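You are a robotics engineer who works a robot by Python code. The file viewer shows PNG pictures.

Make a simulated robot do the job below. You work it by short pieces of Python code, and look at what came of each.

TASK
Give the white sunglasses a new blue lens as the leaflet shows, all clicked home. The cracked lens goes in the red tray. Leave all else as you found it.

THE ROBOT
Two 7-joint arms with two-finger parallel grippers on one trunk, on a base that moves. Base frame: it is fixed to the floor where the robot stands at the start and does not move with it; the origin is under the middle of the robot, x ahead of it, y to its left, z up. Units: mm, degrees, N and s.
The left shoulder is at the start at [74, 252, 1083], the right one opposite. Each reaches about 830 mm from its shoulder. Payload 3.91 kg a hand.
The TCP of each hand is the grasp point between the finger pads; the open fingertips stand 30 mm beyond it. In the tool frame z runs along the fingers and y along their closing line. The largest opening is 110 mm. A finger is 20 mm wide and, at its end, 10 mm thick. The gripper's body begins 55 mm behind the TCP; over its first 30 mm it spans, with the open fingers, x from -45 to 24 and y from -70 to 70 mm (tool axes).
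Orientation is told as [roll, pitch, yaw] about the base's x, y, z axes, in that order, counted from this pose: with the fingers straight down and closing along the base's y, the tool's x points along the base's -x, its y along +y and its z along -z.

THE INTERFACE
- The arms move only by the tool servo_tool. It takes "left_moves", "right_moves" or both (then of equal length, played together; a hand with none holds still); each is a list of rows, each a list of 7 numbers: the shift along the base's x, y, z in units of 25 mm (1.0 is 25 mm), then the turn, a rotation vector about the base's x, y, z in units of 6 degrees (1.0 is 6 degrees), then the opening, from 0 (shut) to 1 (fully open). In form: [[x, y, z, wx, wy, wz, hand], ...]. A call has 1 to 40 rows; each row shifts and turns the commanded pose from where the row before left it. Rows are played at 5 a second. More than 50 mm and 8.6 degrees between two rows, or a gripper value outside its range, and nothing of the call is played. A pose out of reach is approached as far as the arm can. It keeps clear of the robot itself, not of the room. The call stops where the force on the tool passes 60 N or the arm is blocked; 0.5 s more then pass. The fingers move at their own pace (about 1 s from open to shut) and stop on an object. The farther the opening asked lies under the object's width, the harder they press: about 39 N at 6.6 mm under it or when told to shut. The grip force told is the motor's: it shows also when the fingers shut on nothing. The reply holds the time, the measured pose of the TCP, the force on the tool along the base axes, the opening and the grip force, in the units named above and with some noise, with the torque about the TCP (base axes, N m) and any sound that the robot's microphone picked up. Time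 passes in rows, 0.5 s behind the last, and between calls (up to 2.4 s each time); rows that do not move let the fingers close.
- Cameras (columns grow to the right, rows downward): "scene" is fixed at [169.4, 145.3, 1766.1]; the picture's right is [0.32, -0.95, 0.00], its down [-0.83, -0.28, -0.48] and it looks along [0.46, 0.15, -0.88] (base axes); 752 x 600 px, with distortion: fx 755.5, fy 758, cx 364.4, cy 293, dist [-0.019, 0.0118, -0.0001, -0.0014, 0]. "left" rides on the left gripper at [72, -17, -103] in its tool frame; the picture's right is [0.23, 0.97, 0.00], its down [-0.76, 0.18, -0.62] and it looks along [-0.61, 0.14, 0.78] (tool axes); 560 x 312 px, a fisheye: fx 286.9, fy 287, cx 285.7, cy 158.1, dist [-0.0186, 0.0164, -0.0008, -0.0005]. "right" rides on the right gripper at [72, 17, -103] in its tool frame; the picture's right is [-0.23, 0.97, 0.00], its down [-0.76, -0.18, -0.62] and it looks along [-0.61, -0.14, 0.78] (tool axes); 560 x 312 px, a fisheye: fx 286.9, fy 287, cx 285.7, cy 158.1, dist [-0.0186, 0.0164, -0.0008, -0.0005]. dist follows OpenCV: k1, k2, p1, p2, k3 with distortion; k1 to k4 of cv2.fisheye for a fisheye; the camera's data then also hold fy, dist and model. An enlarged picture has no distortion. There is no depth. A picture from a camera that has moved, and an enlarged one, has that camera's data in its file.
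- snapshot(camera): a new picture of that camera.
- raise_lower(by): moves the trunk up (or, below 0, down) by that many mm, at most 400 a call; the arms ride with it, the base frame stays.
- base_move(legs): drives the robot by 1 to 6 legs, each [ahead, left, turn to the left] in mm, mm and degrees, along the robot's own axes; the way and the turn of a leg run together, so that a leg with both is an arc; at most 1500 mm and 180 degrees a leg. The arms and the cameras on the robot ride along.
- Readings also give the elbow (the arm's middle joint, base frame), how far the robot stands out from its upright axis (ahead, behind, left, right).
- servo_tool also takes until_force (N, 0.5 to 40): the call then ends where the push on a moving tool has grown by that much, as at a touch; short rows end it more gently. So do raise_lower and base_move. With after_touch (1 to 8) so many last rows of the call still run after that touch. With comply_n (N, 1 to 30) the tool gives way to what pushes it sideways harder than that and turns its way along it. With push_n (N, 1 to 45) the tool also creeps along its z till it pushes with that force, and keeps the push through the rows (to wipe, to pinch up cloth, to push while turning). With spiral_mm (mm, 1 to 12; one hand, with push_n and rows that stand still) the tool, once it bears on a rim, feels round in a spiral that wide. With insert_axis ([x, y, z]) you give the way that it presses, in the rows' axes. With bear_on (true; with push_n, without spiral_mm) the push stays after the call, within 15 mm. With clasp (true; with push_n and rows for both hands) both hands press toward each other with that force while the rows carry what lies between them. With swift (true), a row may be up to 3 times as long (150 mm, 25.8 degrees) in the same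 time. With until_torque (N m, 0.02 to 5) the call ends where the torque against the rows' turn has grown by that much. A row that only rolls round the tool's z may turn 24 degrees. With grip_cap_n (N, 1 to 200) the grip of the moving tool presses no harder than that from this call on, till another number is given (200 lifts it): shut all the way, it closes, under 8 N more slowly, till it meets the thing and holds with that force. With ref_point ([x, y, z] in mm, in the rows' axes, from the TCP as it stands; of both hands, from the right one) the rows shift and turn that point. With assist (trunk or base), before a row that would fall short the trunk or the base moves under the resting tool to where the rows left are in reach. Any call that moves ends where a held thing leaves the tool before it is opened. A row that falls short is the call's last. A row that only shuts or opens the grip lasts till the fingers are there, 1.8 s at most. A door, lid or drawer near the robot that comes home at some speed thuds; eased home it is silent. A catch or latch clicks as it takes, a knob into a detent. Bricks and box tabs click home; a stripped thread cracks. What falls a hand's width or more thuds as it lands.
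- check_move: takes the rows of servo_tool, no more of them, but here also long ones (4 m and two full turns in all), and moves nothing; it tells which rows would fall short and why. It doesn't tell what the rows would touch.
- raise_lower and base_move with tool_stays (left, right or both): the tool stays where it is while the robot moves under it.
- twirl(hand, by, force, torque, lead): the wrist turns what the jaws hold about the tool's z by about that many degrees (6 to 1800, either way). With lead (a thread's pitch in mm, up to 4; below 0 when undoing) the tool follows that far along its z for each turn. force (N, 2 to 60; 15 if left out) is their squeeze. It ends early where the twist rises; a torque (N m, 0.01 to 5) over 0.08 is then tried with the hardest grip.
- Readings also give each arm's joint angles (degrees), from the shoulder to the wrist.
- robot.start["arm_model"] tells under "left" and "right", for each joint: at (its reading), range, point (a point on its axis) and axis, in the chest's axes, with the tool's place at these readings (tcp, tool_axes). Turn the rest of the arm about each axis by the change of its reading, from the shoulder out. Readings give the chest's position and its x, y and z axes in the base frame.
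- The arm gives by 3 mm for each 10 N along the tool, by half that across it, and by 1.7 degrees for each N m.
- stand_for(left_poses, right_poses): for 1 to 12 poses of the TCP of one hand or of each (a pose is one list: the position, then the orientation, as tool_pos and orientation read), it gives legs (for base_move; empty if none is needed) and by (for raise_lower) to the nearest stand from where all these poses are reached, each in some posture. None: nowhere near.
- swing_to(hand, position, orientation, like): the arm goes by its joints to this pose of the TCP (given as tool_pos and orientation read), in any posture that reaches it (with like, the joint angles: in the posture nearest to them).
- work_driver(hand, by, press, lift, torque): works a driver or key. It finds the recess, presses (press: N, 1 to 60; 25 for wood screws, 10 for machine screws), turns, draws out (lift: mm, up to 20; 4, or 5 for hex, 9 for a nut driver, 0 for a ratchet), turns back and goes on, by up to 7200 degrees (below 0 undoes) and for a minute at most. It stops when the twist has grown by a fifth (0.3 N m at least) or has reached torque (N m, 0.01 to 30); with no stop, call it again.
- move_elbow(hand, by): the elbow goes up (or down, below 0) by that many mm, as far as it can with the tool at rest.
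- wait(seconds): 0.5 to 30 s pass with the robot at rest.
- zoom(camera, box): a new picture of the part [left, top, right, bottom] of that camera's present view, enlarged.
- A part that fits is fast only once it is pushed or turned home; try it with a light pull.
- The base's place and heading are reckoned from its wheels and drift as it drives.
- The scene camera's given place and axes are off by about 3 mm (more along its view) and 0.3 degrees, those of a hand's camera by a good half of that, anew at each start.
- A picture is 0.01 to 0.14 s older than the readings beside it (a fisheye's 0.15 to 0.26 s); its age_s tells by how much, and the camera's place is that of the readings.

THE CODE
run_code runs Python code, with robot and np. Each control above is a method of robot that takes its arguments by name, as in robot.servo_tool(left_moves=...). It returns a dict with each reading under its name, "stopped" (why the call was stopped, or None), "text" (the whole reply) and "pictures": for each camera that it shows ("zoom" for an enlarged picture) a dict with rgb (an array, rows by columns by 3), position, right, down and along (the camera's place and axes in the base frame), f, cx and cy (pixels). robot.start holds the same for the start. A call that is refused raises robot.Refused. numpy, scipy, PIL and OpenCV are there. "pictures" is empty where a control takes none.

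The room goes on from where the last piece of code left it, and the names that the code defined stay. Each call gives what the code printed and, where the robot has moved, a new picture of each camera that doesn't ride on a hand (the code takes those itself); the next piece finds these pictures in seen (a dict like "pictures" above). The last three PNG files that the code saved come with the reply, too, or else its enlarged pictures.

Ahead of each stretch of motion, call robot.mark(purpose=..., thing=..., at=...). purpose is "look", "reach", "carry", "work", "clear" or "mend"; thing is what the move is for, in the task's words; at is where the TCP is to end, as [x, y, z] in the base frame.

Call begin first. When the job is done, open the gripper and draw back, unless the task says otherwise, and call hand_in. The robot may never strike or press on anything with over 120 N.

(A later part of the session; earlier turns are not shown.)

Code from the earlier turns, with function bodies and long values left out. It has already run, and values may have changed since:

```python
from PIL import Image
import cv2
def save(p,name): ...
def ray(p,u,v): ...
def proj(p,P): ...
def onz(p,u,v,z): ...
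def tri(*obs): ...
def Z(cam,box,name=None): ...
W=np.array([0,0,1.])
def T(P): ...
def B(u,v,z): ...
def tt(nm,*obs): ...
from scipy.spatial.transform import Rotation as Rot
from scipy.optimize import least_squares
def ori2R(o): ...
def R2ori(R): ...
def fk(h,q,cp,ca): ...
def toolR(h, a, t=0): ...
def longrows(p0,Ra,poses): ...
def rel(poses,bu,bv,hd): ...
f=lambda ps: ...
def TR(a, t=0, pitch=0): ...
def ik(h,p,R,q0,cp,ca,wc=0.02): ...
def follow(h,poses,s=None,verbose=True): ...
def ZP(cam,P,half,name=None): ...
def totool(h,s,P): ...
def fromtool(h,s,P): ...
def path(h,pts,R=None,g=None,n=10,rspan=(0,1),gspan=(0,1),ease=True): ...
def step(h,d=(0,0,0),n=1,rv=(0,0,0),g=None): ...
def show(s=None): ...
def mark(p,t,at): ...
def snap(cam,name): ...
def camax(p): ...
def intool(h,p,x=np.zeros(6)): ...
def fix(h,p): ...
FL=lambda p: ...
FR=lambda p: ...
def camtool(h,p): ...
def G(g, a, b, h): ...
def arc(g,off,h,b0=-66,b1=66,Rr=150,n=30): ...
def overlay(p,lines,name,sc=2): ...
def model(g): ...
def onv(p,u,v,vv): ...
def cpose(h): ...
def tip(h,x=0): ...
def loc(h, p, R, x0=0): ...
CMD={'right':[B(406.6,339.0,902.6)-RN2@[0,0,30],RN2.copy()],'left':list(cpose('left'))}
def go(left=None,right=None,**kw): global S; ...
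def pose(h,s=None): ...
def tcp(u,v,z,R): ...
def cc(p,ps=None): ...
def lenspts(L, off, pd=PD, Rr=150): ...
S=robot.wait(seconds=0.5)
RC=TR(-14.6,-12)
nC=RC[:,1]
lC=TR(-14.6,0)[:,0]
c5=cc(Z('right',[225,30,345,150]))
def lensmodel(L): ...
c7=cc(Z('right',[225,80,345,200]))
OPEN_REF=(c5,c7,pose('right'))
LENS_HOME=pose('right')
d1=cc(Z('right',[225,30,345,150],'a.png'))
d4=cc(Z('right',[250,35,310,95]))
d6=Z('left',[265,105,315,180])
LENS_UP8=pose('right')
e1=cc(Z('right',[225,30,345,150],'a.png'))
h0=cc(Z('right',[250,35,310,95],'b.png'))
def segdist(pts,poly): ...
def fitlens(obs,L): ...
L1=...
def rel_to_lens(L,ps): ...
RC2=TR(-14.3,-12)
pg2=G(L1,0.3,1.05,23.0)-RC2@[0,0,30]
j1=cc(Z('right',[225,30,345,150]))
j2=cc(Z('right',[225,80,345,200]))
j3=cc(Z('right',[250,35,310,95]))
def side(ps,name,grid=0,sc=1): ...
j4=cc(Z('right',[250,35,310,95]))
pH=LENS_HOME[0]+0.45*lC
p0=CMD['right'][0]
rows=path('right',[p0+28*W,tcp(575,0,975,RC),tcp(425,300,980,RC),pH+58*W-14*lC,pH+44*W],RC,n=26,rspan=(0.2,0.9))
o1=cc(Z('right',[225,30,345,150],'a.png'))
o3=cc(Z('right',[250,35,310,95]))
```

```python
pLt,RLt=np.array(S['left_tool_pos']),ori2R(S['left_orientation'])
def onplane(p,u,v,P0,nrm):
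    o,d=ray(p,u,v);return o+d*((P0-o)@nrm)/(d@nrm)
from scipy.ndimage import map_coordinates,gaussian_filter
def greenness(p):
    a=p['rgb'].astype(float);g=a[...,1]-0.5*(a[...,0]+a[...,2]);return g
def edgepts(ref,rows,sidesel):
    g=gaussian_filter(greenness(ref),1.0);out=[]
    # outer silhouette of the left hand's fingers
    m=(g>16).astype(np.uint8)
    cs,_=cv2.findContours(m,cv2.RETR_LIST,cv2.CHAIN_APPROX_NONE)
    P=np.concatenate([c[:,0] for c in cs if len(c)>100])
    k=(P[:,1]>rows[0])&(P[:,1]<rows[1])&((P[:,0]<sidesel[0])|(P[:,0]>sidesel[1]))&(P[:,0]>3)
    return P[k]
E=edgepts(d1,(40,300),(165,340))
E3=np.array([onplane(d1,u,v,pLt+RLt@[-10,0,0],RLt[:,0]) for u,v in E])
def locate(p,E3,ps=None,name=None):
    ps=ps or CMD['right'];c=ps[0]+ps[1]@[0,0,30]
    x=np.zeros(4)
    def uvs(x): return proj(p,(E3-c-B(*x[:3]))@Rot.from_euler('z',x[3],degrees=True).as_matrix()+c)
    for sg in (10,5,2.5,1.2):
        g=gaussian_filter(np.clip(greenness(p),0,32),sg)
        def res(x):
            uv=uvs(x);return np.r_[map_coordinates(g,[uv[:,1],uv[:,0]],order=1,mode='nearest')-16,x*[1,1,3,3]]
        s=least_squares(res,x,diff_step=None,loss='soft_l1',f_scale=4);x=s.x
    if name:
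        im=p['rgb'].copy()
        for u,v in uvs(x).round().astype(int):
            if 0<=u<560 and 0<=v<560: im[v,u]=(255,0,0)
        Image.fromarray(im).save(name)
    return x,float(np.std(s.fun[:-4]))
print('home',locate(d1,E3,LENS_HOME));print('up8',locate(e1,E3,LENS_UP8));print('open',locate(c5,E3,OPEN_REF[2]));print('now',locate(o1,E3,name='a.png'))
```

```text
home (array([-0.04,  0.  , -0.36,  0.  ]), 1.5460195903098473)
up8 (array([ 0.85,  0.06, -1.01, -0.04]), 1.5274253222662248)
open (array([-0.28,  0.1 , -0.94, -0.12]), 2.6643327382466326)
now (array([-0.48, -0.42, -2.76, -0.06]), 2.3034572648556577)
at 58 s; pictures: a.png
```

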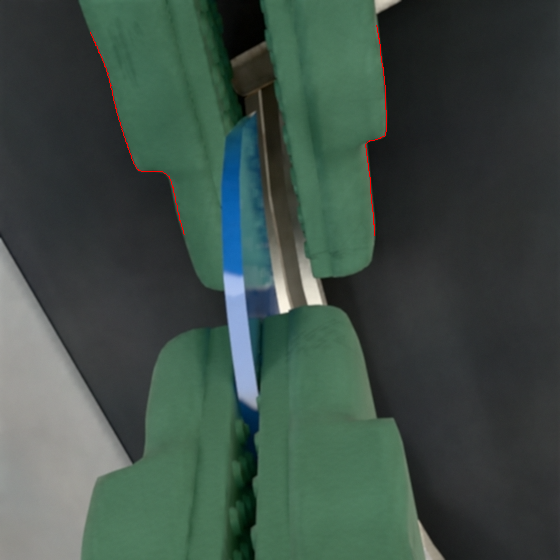

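```python
go(right=path('right',[pH+11*W+B(0.3,0.35,0)],n=9)+step('right',n=2))
def chk():
    global q1,q2,q3
    q1=cc(Z('right',[225,30,345,150]));x,e=locate(q1,E3)
    print('true-cmd',x,e,'true-home(n,l,z)',[round(float((CMD['right'][0]+B(*x[:3])-LENS_HOME[0])@a),2) for a in (nC,lC,W)])
    q2=Z('left',[265,105,315,180]);q3=cc(Z('right',[250,35,310,95]))
    side([d6,q2],'a.png');side([d4,q3],'b.png');return x
chk()
```

```text
left T [419.93 404.43 909.2 ] ori [0.5, -51.0, -91.5] F [ 0.02  1.68 19.1 ] M [-0.3   0.18  0.03] w 7.3 g 26.3
right T [410.74 373.24 951.5 ] ori [0.4, 12.3, -86.3] F [-1.14  0.05  0.3 ] M [0.01 0.02 0.02] w 1.7 g 38.2
stopped None {'left_mean force': [-0.42, -0.22, 18.86], 'right_mean force': [-0.17, -0.35, -0.66], "right joints allow a turn about the tool's z of": [150.0, -190.0]}
left meanF(T) [-0.47 -0.08 18.86]
right meanF(T) [-0.27 -0.28 -0.66]
R tip cmd [412.53 378.19 921.5 ] cam [412.25 378.11 923.26] read [412.52 379.38 922.19] [144.3, -4.3, -101.7, 97.1, -72.7, 63.5, 21.4]
true-cmd [-0.38  0.86 -2.07 -0.1 ] 1.6453686415870026 true-home(n,l,z) [-0.38, 1.6, 8.93]
at 60 s; pictures: scene, a.png, b.png
```

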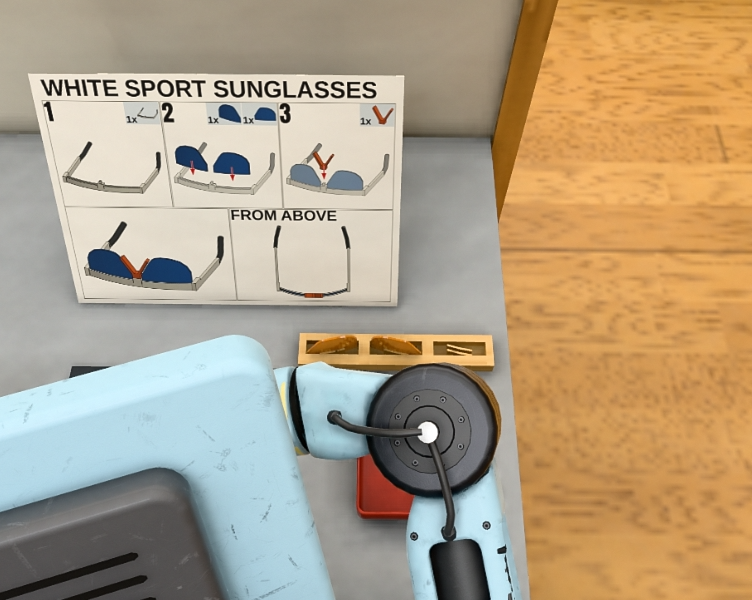

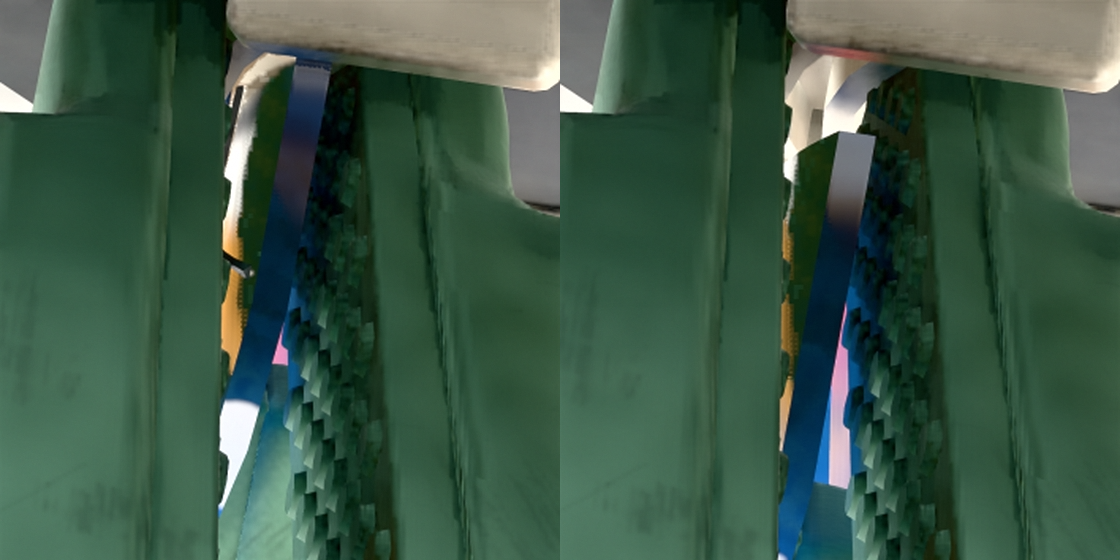

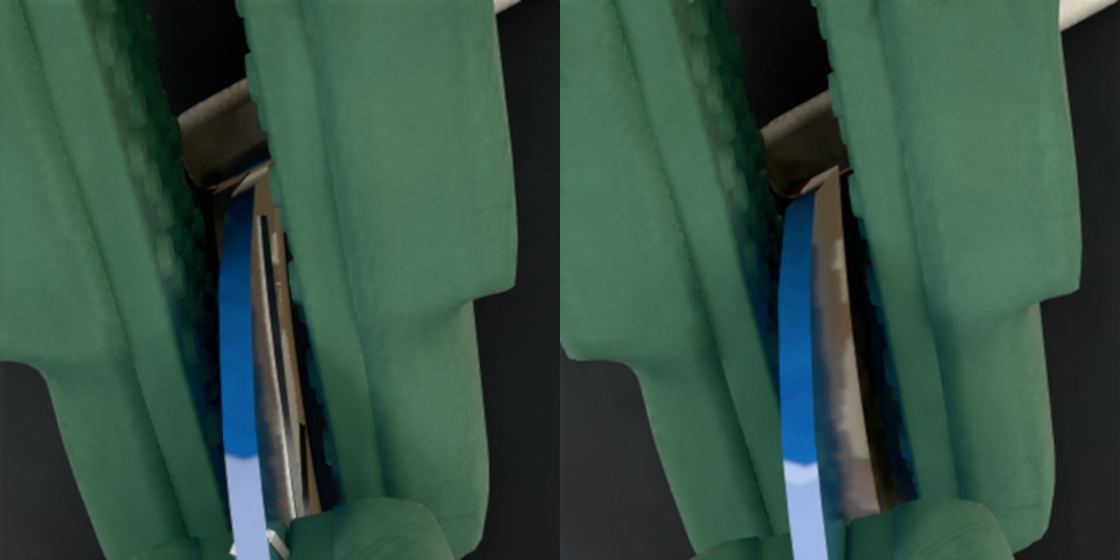

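```python
go(right=step('right',0.38*nC-1.1*lC-1*W,1)+step('right',-3*W,2)+step('right',n=2));chk()
```

```text
left T [419.93 404.43 909.2 ] ori [0.5, -51.0, -91.5] F [-0.6  -0.54 18.2 ] M [-0.29  0.16 -0.01] w 7.3 g 26.3
right T [410.42 370.3  949.4 ] ori [0.3, 12.2, -86.2] F [-0.2   1.01  2.2 ] M [-0.06 -0.    0.01] w 1.7 g 38.9
stopped None {'left_mean force': [0.12, -0.12, 18.9], 'right_mean force': [-0.75, 0.65, 1.72], "right joints allow a turn about the tool's z of": [150.0, -190.0]}
left meanF(T) [ 0.08 -0.15 18.9 ]
right meanF(T) [-0.51  0.85  1.72]
R tip cmd [412.62 377.03 917.5 ] cam [411.23 376.25 919.39] read [412.12 376.41 920.08] [144.1, -4.0, -101.9, 97.6, -73.0, 63.2, 21.6]
true-cmd [-0.74 -0.18 -0.91 -0.21] 2.1473876544809434 true-home(n,l,z) [-0.09, -0.6, 6.09]
at 61 s; pictures: scene, a.png, b.png
```

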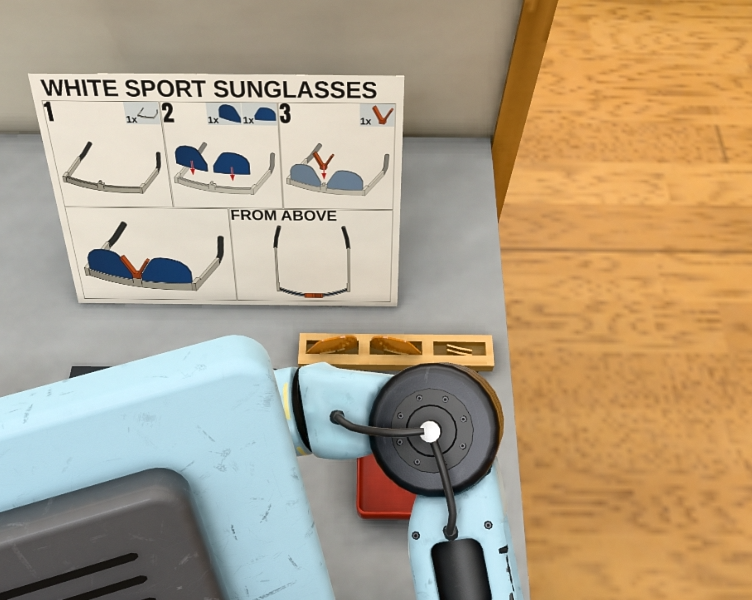

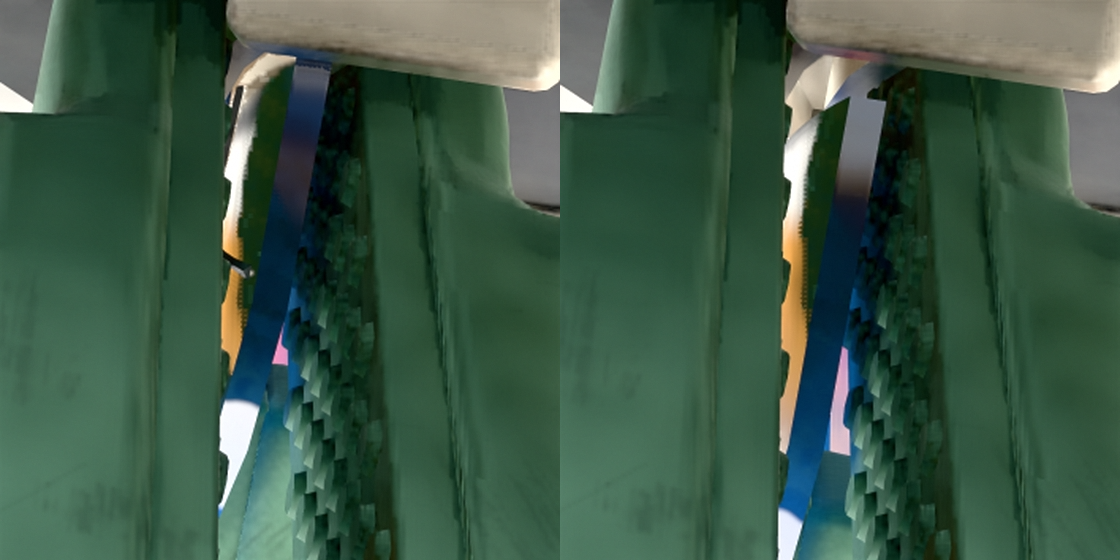

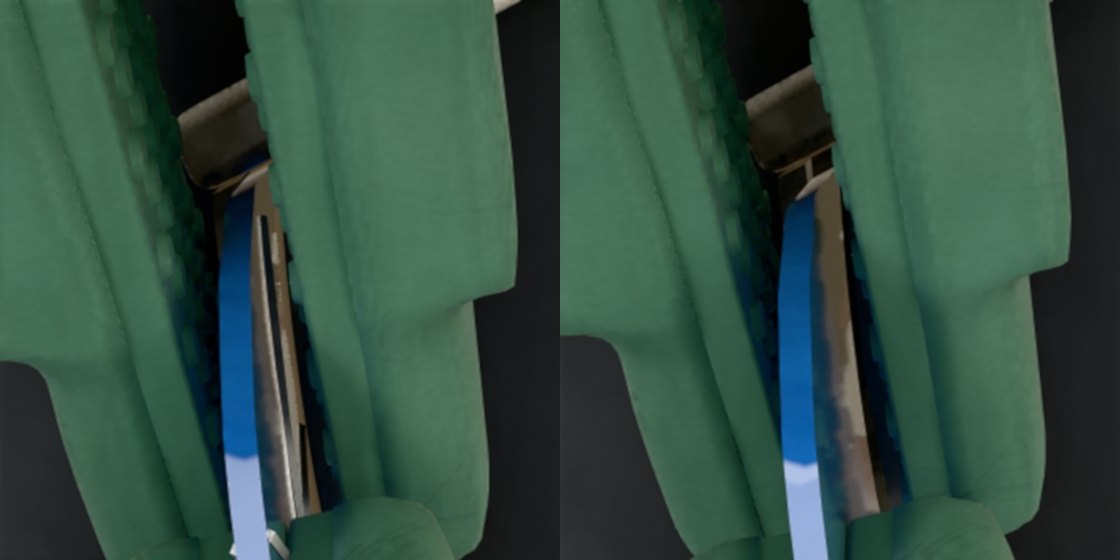

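```python
go(right=step('right',0.8*lC+0.05*nC,2)+step('right',n=2));chk()
```

```text
left T [419.93 404.43 909.2 ] ori [0.5, -51.0, -91.5] F [-1.17 -0.04 19.3 ] M [-0.27  0.19 -0.01] w 7.3 g 26.0
right T [410.09 371.88 948.6 ] ori [0.5, 12.3, -86.3] F [-0.04  0.54  0.9 ] M [-0.01 -0.01 -0.01] w 1.7 g 38.9
stopped None {'left_mean force': [-0.58, -0.18, 18.79], 'right_mean force': [-0.41, -0.08, 0.86], "right joints allow a turn about the tool's z of": [150.0, -190.0]}
left meanF(T) [-0.61  0.01 18.79]
right meanF(T) [-0.41  0.05  0.86]
R tip cmd [412.87 377.79 917.5 ] cam [412.59 376.68 918.74] read [411.92 378.   919.29] [144.0, -4.2, -102.0, 97.4, -73.1, 63.1, 21.5]
true-cmd [-0.59 -0.53 -0.91 -0.18] 1.770145448437209 true-home(n,l,z) [0.19, -0.1, 6.09]
at 62 s; pictures: scene, a.png, b.png
```

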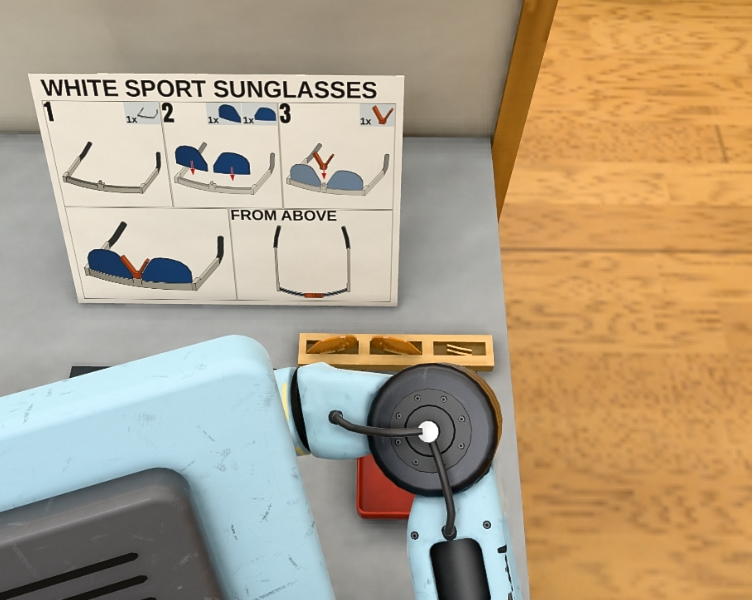

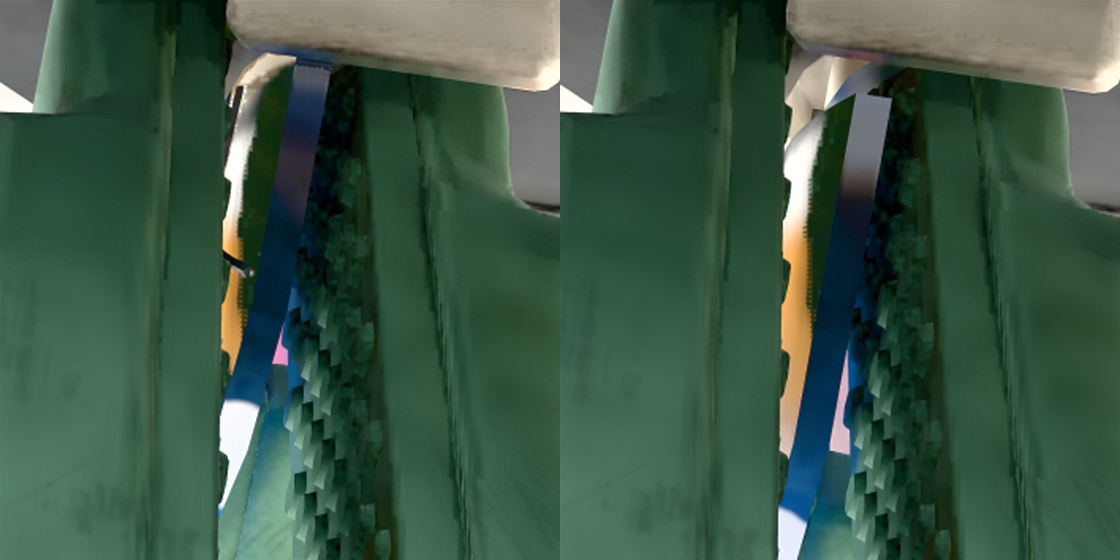

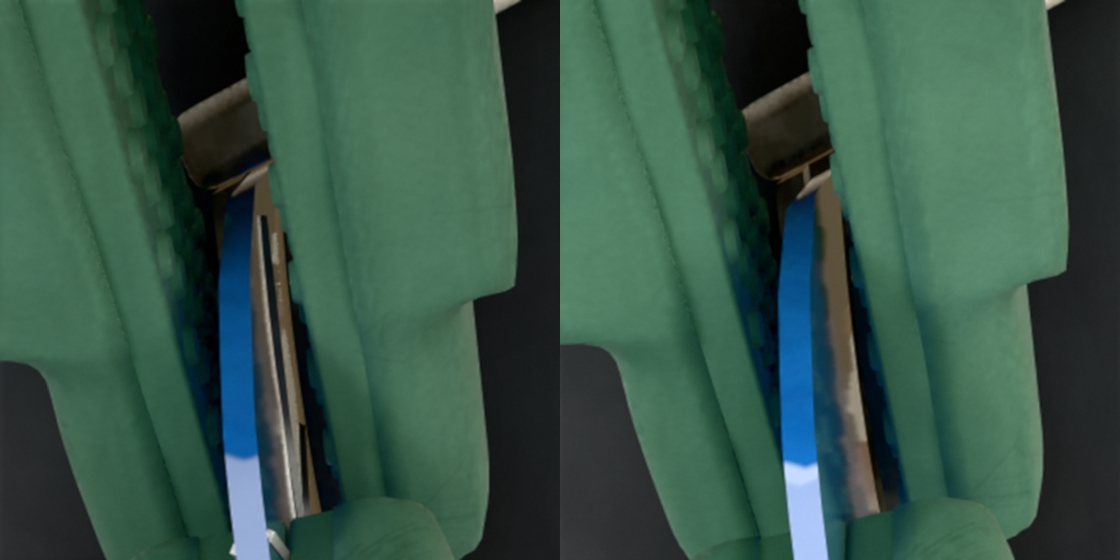

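```python
mark('work','press the new blue lens into the groove',pH)
go(right=step('right',0.5*lC-0.15*nC,1)+step('right',-3.0*W,3)+step('right',n=2));chk()
```

```text
left T [419.93 404.43 909.2 ] ori [0.5, -51.0, -91.5] F [-0.44 -0.38 18.9 ] M [-0.29  0.18 -0.01] w 7.3 g 26.5
right T [410.28 372.13 946.7 ] ori [0.4, 12.5, -86.2] F [-0.54  0.28  3.2 ] M [ 0.1  -0.03  0.03] w 1.7 g 38.8
stopped None {'left_mean force': [0.02, 0.65, 19.25], 'right_mean force': [0.07, -0.3, 3.01], "right joints allow a turn about the tool's z of": [150.0, -190.0]}
left meanF(T) [ 0.22  0.61 19.25]
right meanF(T) [-0.03 -0.31  3.01]
R tip cmd [412.85 378.31 914.5 ] cam [411.8  377.73 917.38] read [412.07 378.37 917.41] [143.8, -4.2, -102.1, 97.5, -73.5, 62.8, 21.7]
true-cmd [-0.31  0.48  0.37 -0.08] 1.7174671500225578 true-home(n,l,z) [0.07, 1.45, 4.37]
at 63 s; pictures: scene, a.png, b.png
```

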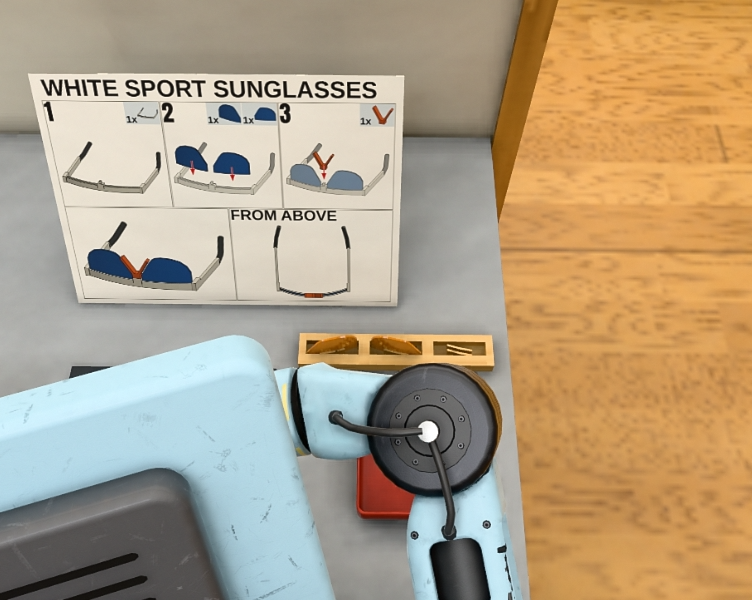

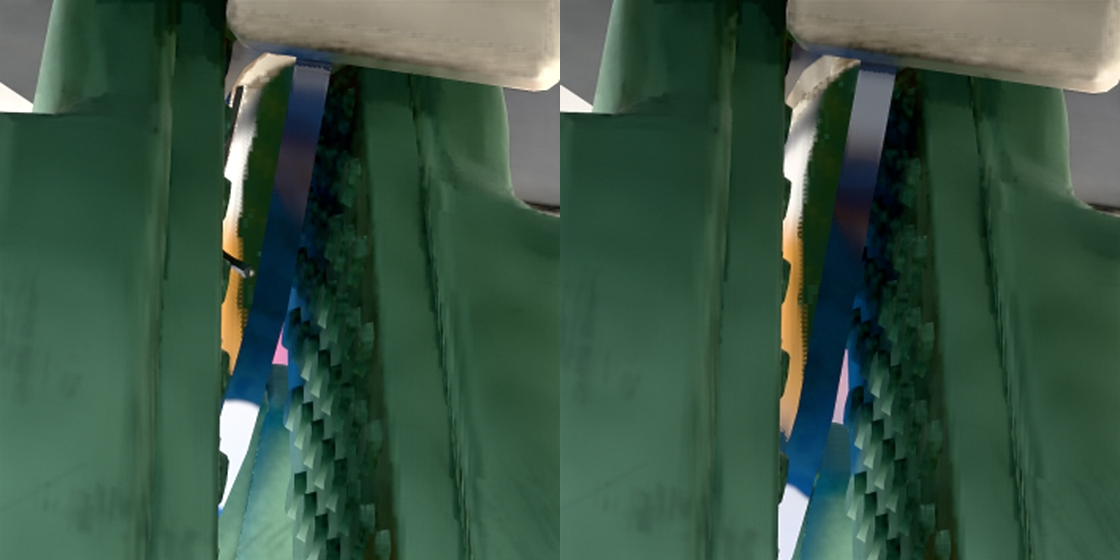

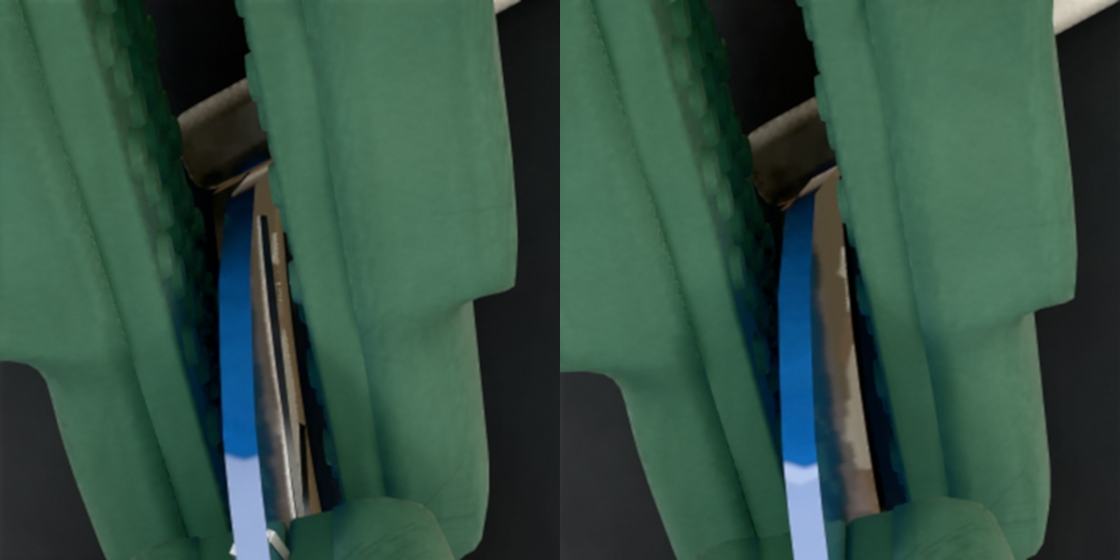

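```python
go(right=step('right',-0.8*lC-0.05*nC,2)+step('right',n=2));chk()
```

```text
left T [419.93 404.43 909.2 ] ori [0.5, -51.0, -91.5] F [-0.86  0.59 18.8 ] M [-0.28  0.11  0.  ] w 7.3 g 25.8
right T [410.5  372.16 946.7 ] ori [0.4, 12.5, -86.2] F [ 0.52 -1.32  3.4 ] M [ 0.14 -0.03  0.02] w 1.7 g 38.9
stopped None {'left_mean force': [-0.48, -0.05, 19.07], 'right_mean force': [-0.15, -0.05, 3.58], "right joints allow a turn about the tool's z of": [150.0, -190.0]}
left meanF(T) [-0.47  0.1  19.07]
right meanF(T) [-0.16 -0.    3.58]
R tip cmd [412.6  377.55 914.5 ] cam [411.93 377.83 917.37] read [412.29 378.41 917.41] [143.8, -4.2, -102.1, 97.5, -73.5, 62.7, 21.7]
true-cmd [ 0.12  1.25  0.18 -0.13] 2.113518781773818 true-home(n,l,z) [0.23, 1.51, 4.18]
at 64 s; pictures: scene, a.png, b.png
```

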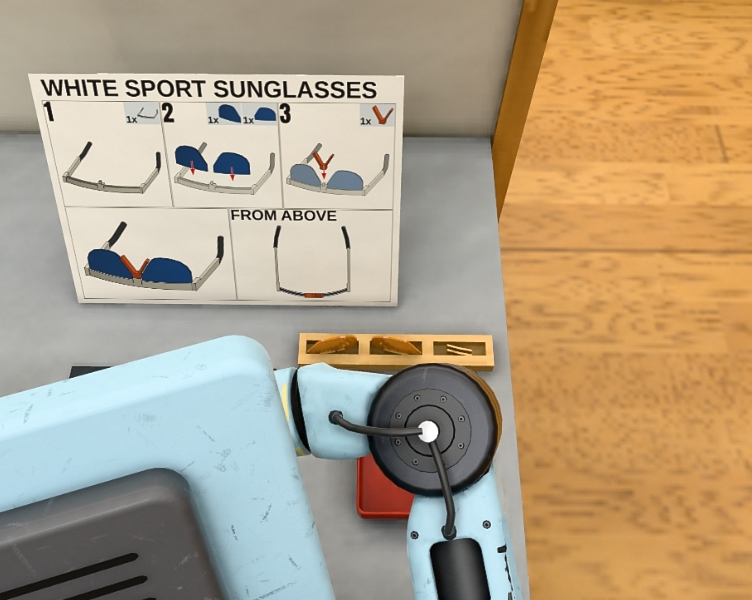

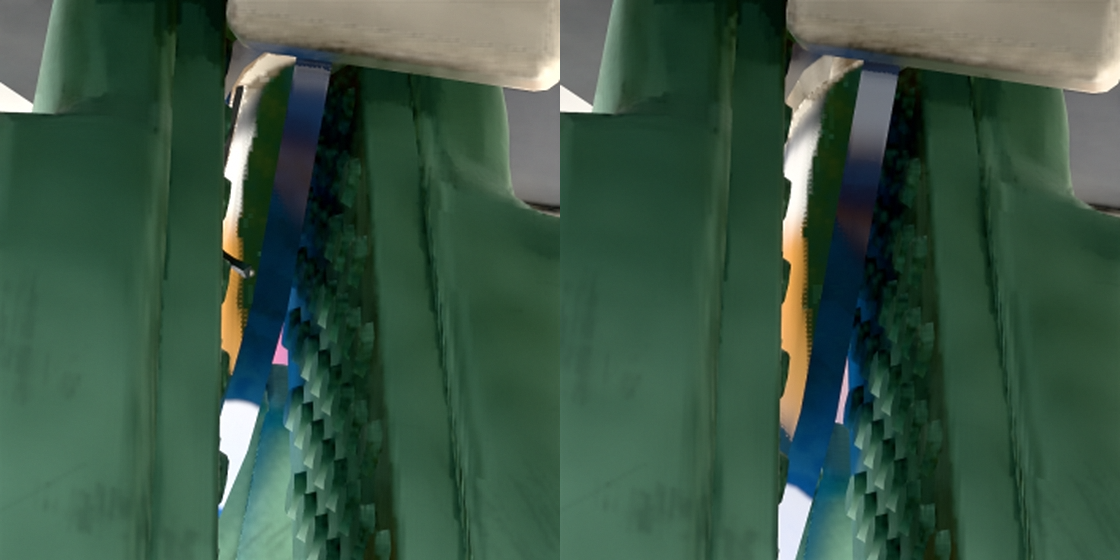

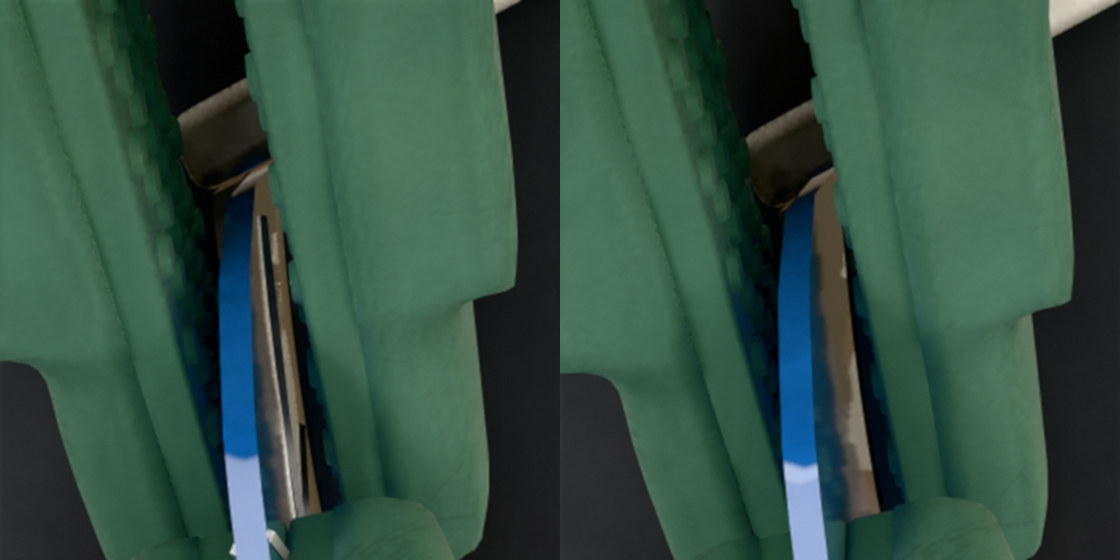

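```python
go(right=step('right',-0.9*lC-0.15*nC,2)+step('right',n=2));chk()
```

```text
left T [419.93 404.43 909.2 ] ori [0.5, -51.0, -91.5] F [-0.31 -0.32 19.6 ] M [-0.32  0.19  0.  ] w 7.3 g 26.4
right T [410.41 370.93 945.9 ] ori [0.3, 12.3, -86.3] F [-0.29  1.36 -0.4 ] M [0.03 0.   0.  ] w 1.7 g 38.7
stopped None {'left_mean force': [-0.14, 0.06, 18.62], 'right_mean force': [-0.1, 0.62, 0.09], "right joints allow a turn about the tool's z of": [160.0, -190.0]}
left meanF(T) [-0.11  0.1  18.62]
right meanF(T) [0.1  0.62 0.09]
R tip cmd [412.23 376.71 914.5 ] cam [411.02 376.22 915.53] read [412.14 377.08 916.59] [143.8, -4.1, -102.3, 97.7, -73.5, 62.8, 21.8]
true-cmd [-0.11  0.61 -1.67 -0.18] 1.825237446314139 true-home(n,l,z) [0.03, -0.08, 2.33]
at 65 s; pictures: scene, a.png, b.png
```

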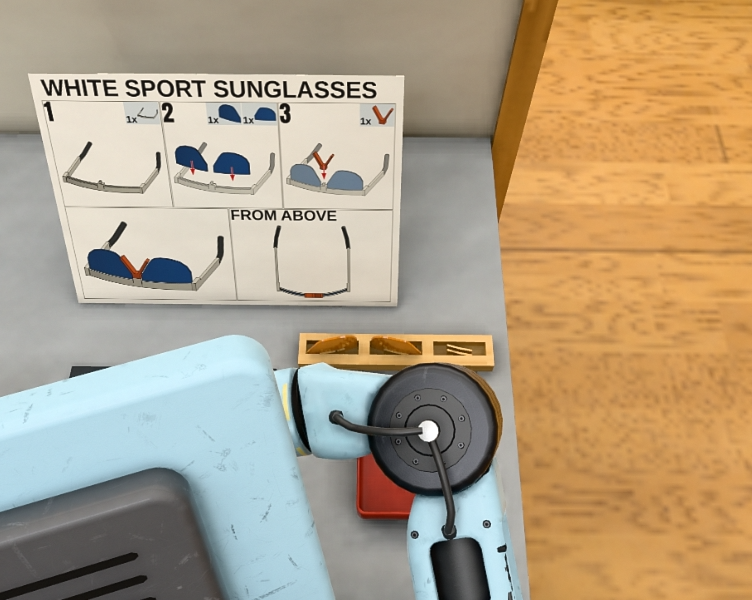

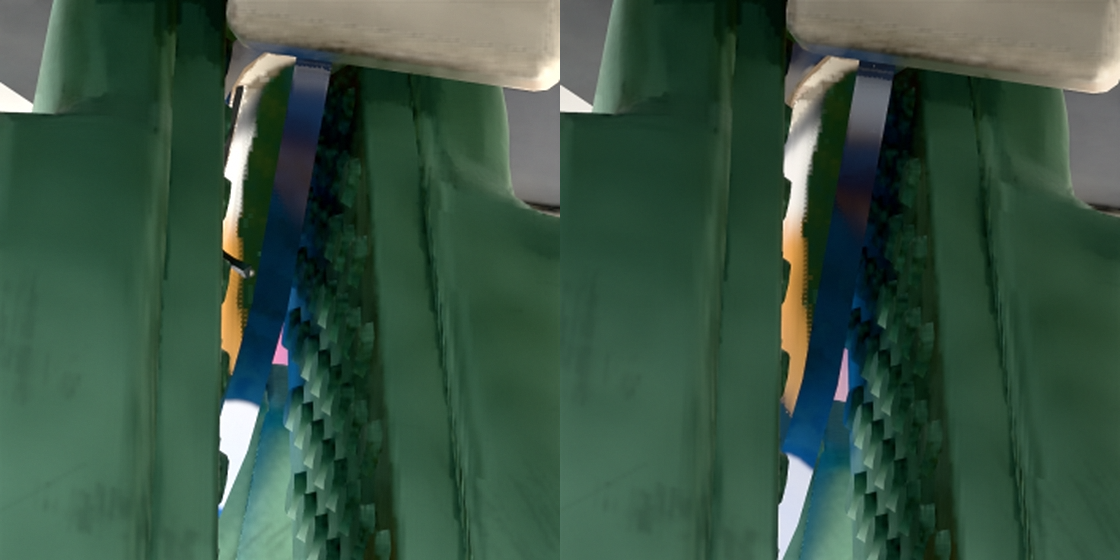

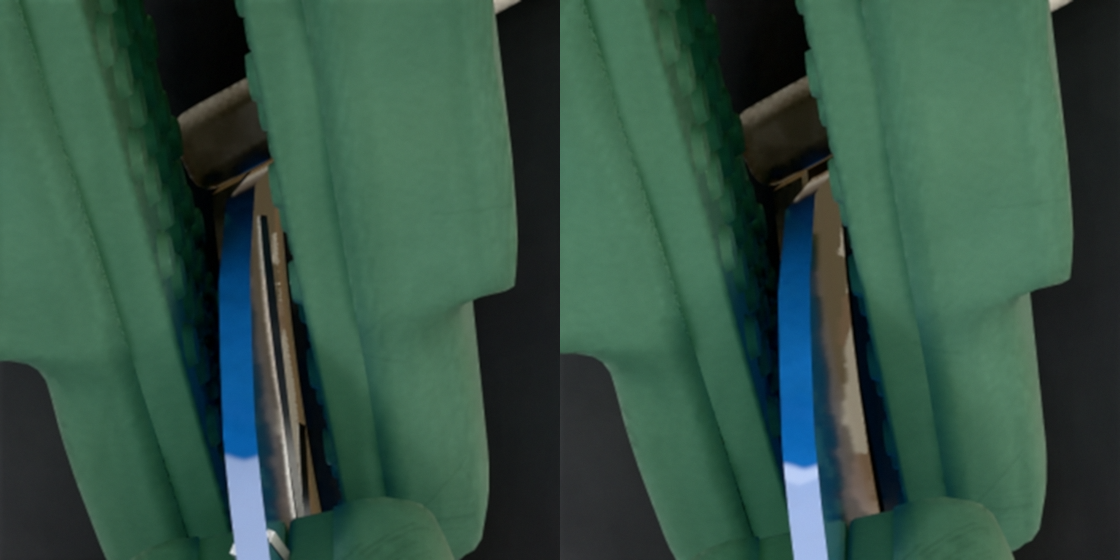

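```python
go(right=step('right',-6.5*W+0.8*lC,6)+step('right',n=2));chk()
```

```text
left T [419.93 404.43 909.2 ] ori [0.5, -51.0, -91.5] F [ 1.01  0.83 18.3 ] M [-0.28  0.17 -0.01] w 7.3 g 26.5
right T [410.63 371.6  940.9 ] ori [0.3, 12.3, -86.3] F [-1.58  0.3   4.9 ] M [-0.02  0.04 -0.02] w 1.7 g 38.9
stopped None {'left_mean force': [-0.04, 0.11, 18.4], 'right_mean force': [-0.69, -0.96, 5.2], "right joints allow a turn about the tool's z of": [150.0, -190.0], 'heard': 'snap'}
left meanF(T) [-0.    0.12 18.4 ]
right meanF(T) [-0.95 -0.7   5.2 ]
R tip cmd [412.43 377.49 908.  ] cam [411.09 375.97 910.92] read [412.36 377.75 911.59] [144.1, -4.5, -103.4, 97.6, -73.1, 61.6, 21.6]
true-cmd [-0.23  0.26  0.54 -0.25] 2.1539803235607136 true-home(n,l,z) [-0.01, 0.35, -1.96]
at 67 s; pictures: scene, a.png, b.png
```

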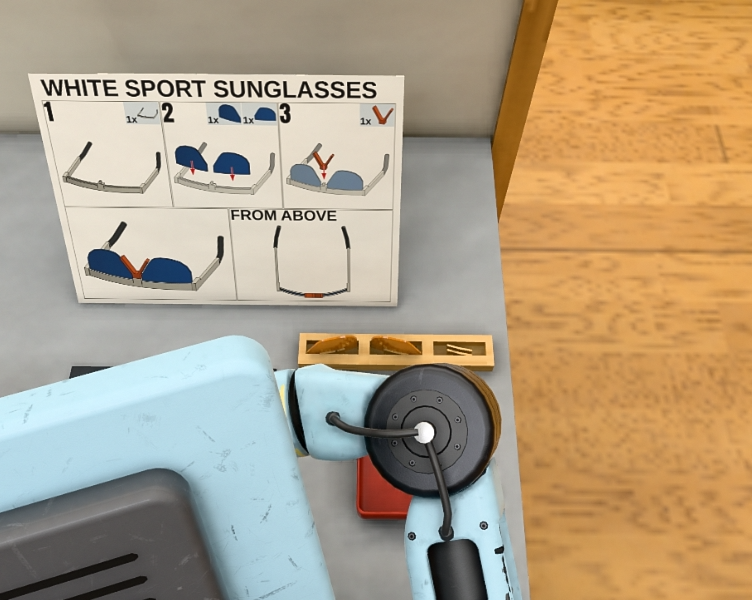

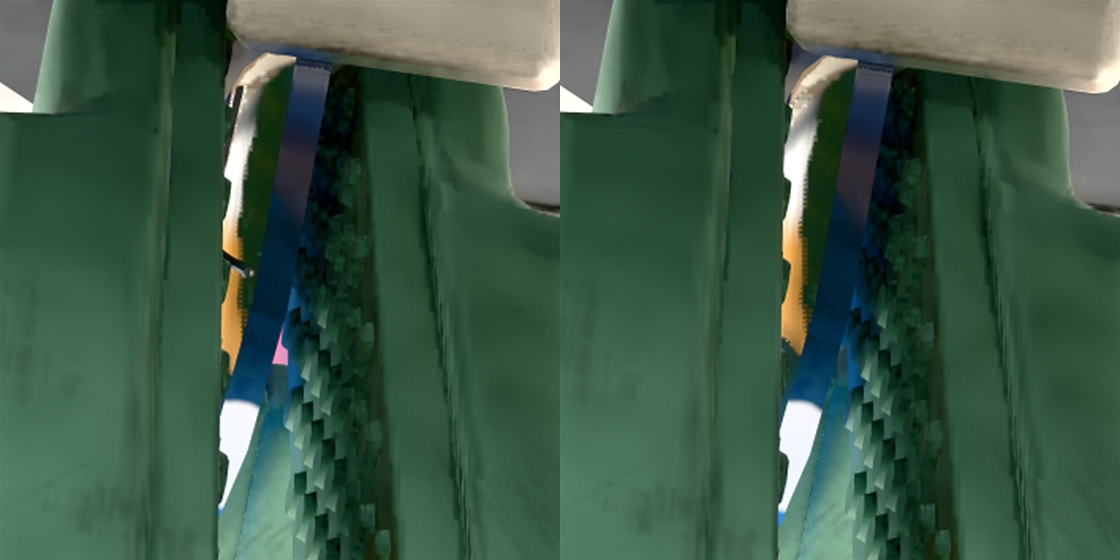

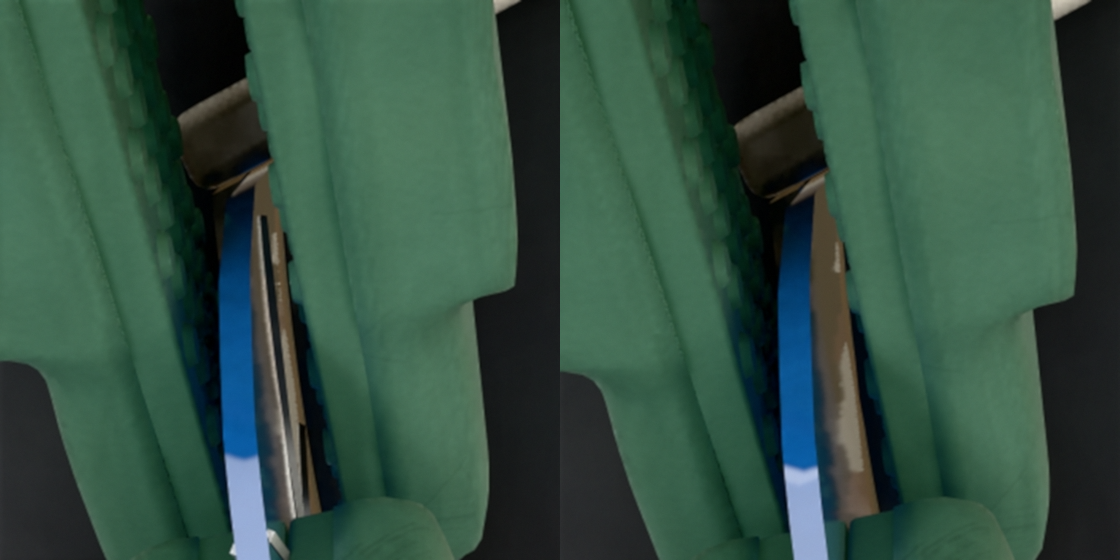

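```python
mark('work','light pull on the new blue lens',CMD['right'][0]+2.4*W)
go(right=step('right',2.4*W-0.2*lC,3)+step('right',n=3))
if S['right_mean force'][2]>-1.2 and 'heard' not in S: go(right=step('right',0.6*W,1)+step('right',n=3))
chk()
```

```text
left T [419.93 404.43 909.2 ] ori [0.5, -51.0, -91.5] F [-0.23  0.92 18.7 ] M [-0.28  0.14  0.  ] w 7.3 g 26.5
right T [410.63 371.6  940.9 ] ori [0.3, 12.3, -86.3] F [-1.21  1.13 -2.1 ] M [0.03 0.04 0.01] w 1.7 g 38.8
stopped None {'left_mean force': [0.15, -0.53, 18.81], 'right_mean force': [-0.74, 1.23, -0.9], "right joints allow a turn about the tool's z of": [150.0, -190.0]}
left meanF(T) [-0.02 -0.55 18.81]
right meanF(T) [-0.32  1.4  -0.9 ]
R tip cmd [412.38 377.3  910.4 ] cam [411.13 375.92 911.03] read [412.36 377.75 911.59] [144.1, -4.4, -103.3, 97.7, -73.1, 61.6, 21.6]
left T [419.93 404.43 909.2 ] ori [0.5, -51.0, -91.5] F [-0.47 -0.16 18.  ] M [-0.3   0.13  0.  ] w 7.3 g 26.6
right T [410.72 371.57 940.9 ] ori [0.3, 12.3, -86.3] F [-0.49  1.42 -0.4 ] M [0.05 0.05 0.01] w 1.7 g 39.0
stopped None {'left_mean force': [-0.32, -0.4, 18.72], 'right_mean force': [-1.05, 0.61, -1.03], "right joints allow a turn about the tool's z of": [150.0, -190.0]}
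left meanF(T) [-0.43 -0.28 18.72]
right meanF(T) [-0.81  0.9  -1.03]
R tip cmd [412.38 377.3  911.  ] cam [411.1  375.92 910.94] read [412.45 377.72 911.59] [144.1, -4.4, -103.3, 97.7, -73.1, 61.6, 21.6]
true-cmd [-0.17  0.45 -2.36 -0.25] 1.9859274697188494 true-home(n,l,z) [0.0, 0.36, -1.86]
at 69 s; pictures: scene, a.png, b.png
```

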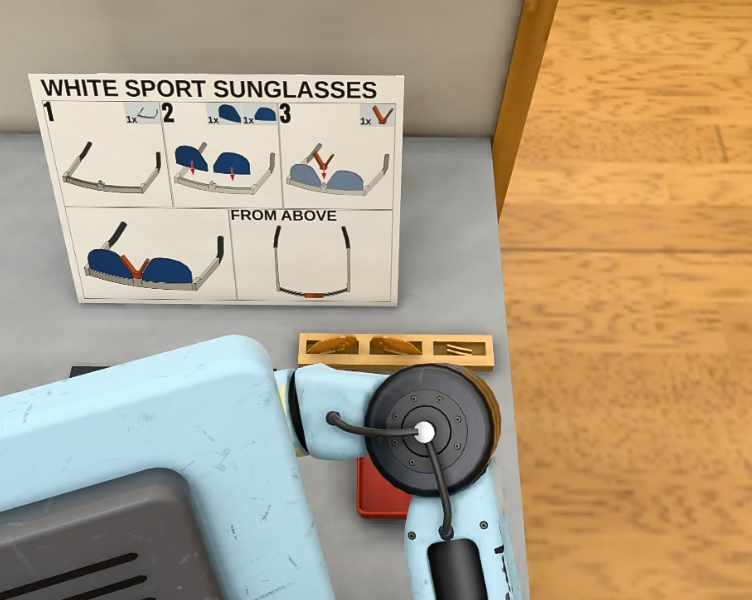

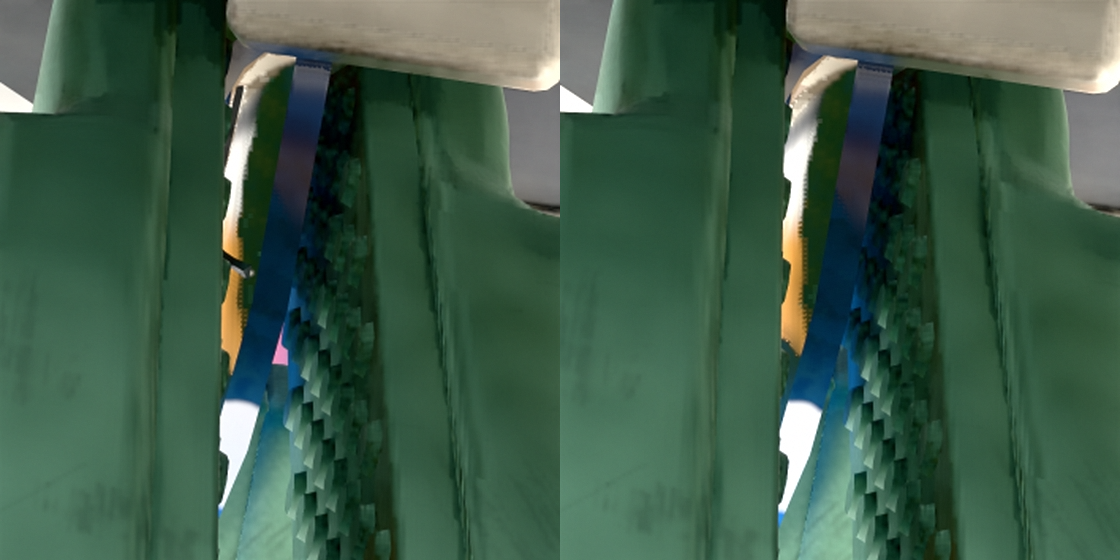

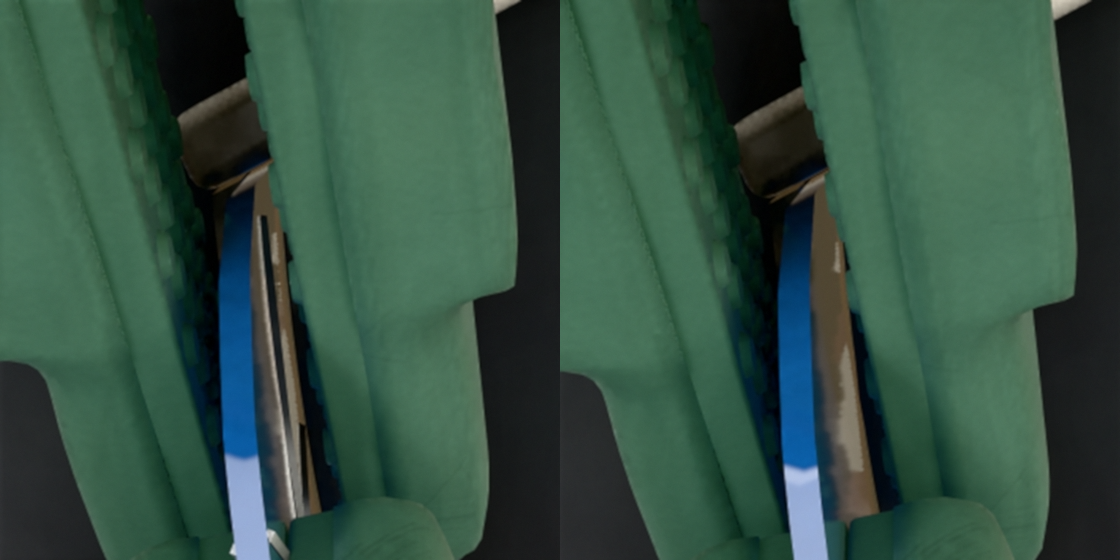

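```python
go(right=step('right',0.8*W+0.1*lC,1)+step('right',n=3));chk()
```

```text
left T [420.02 404.4  909.2 ] ori [0.5, -51.0, -91.4] F [ 0.   -0.32 18.7 ] M [-0.33  0.16  0.01] w 7.3 g 26.8
right T [410.75 371.66 940.9 ] ori [0.3, 12.3, -86.3] F [-1.2   0.18 -4.1 ] M [0.01 0.06 0.  ] w 1.7 g 38.9
stopped None {'left_mean force': [-0.28, -0.49, 19.02], 'right_mean force': [-1.47, 0.67, -4.07], "right joints allow a turn about the tool's z of": [150.0, -190.0]}
left meanF(T) [-0.42 -0.38 19.02]
right meanF(T) [-1.19  1.09 -4.07]
R tip cmd [412.4  377.39 911.8 ] cam [411.18 376.   910.98] read [412.48 377.81 911.59] [144.1, -4.5, -103.3, 97.7, -73.1, 61.7, 21.6]
true-cmd [-0.19  0.36 -3.21 -0.26] 2.104663458131253 true-home(n,l,z) [0.01, 0.37, -1.91]
at 70 s; pictures: scene, a.png, b.png
```

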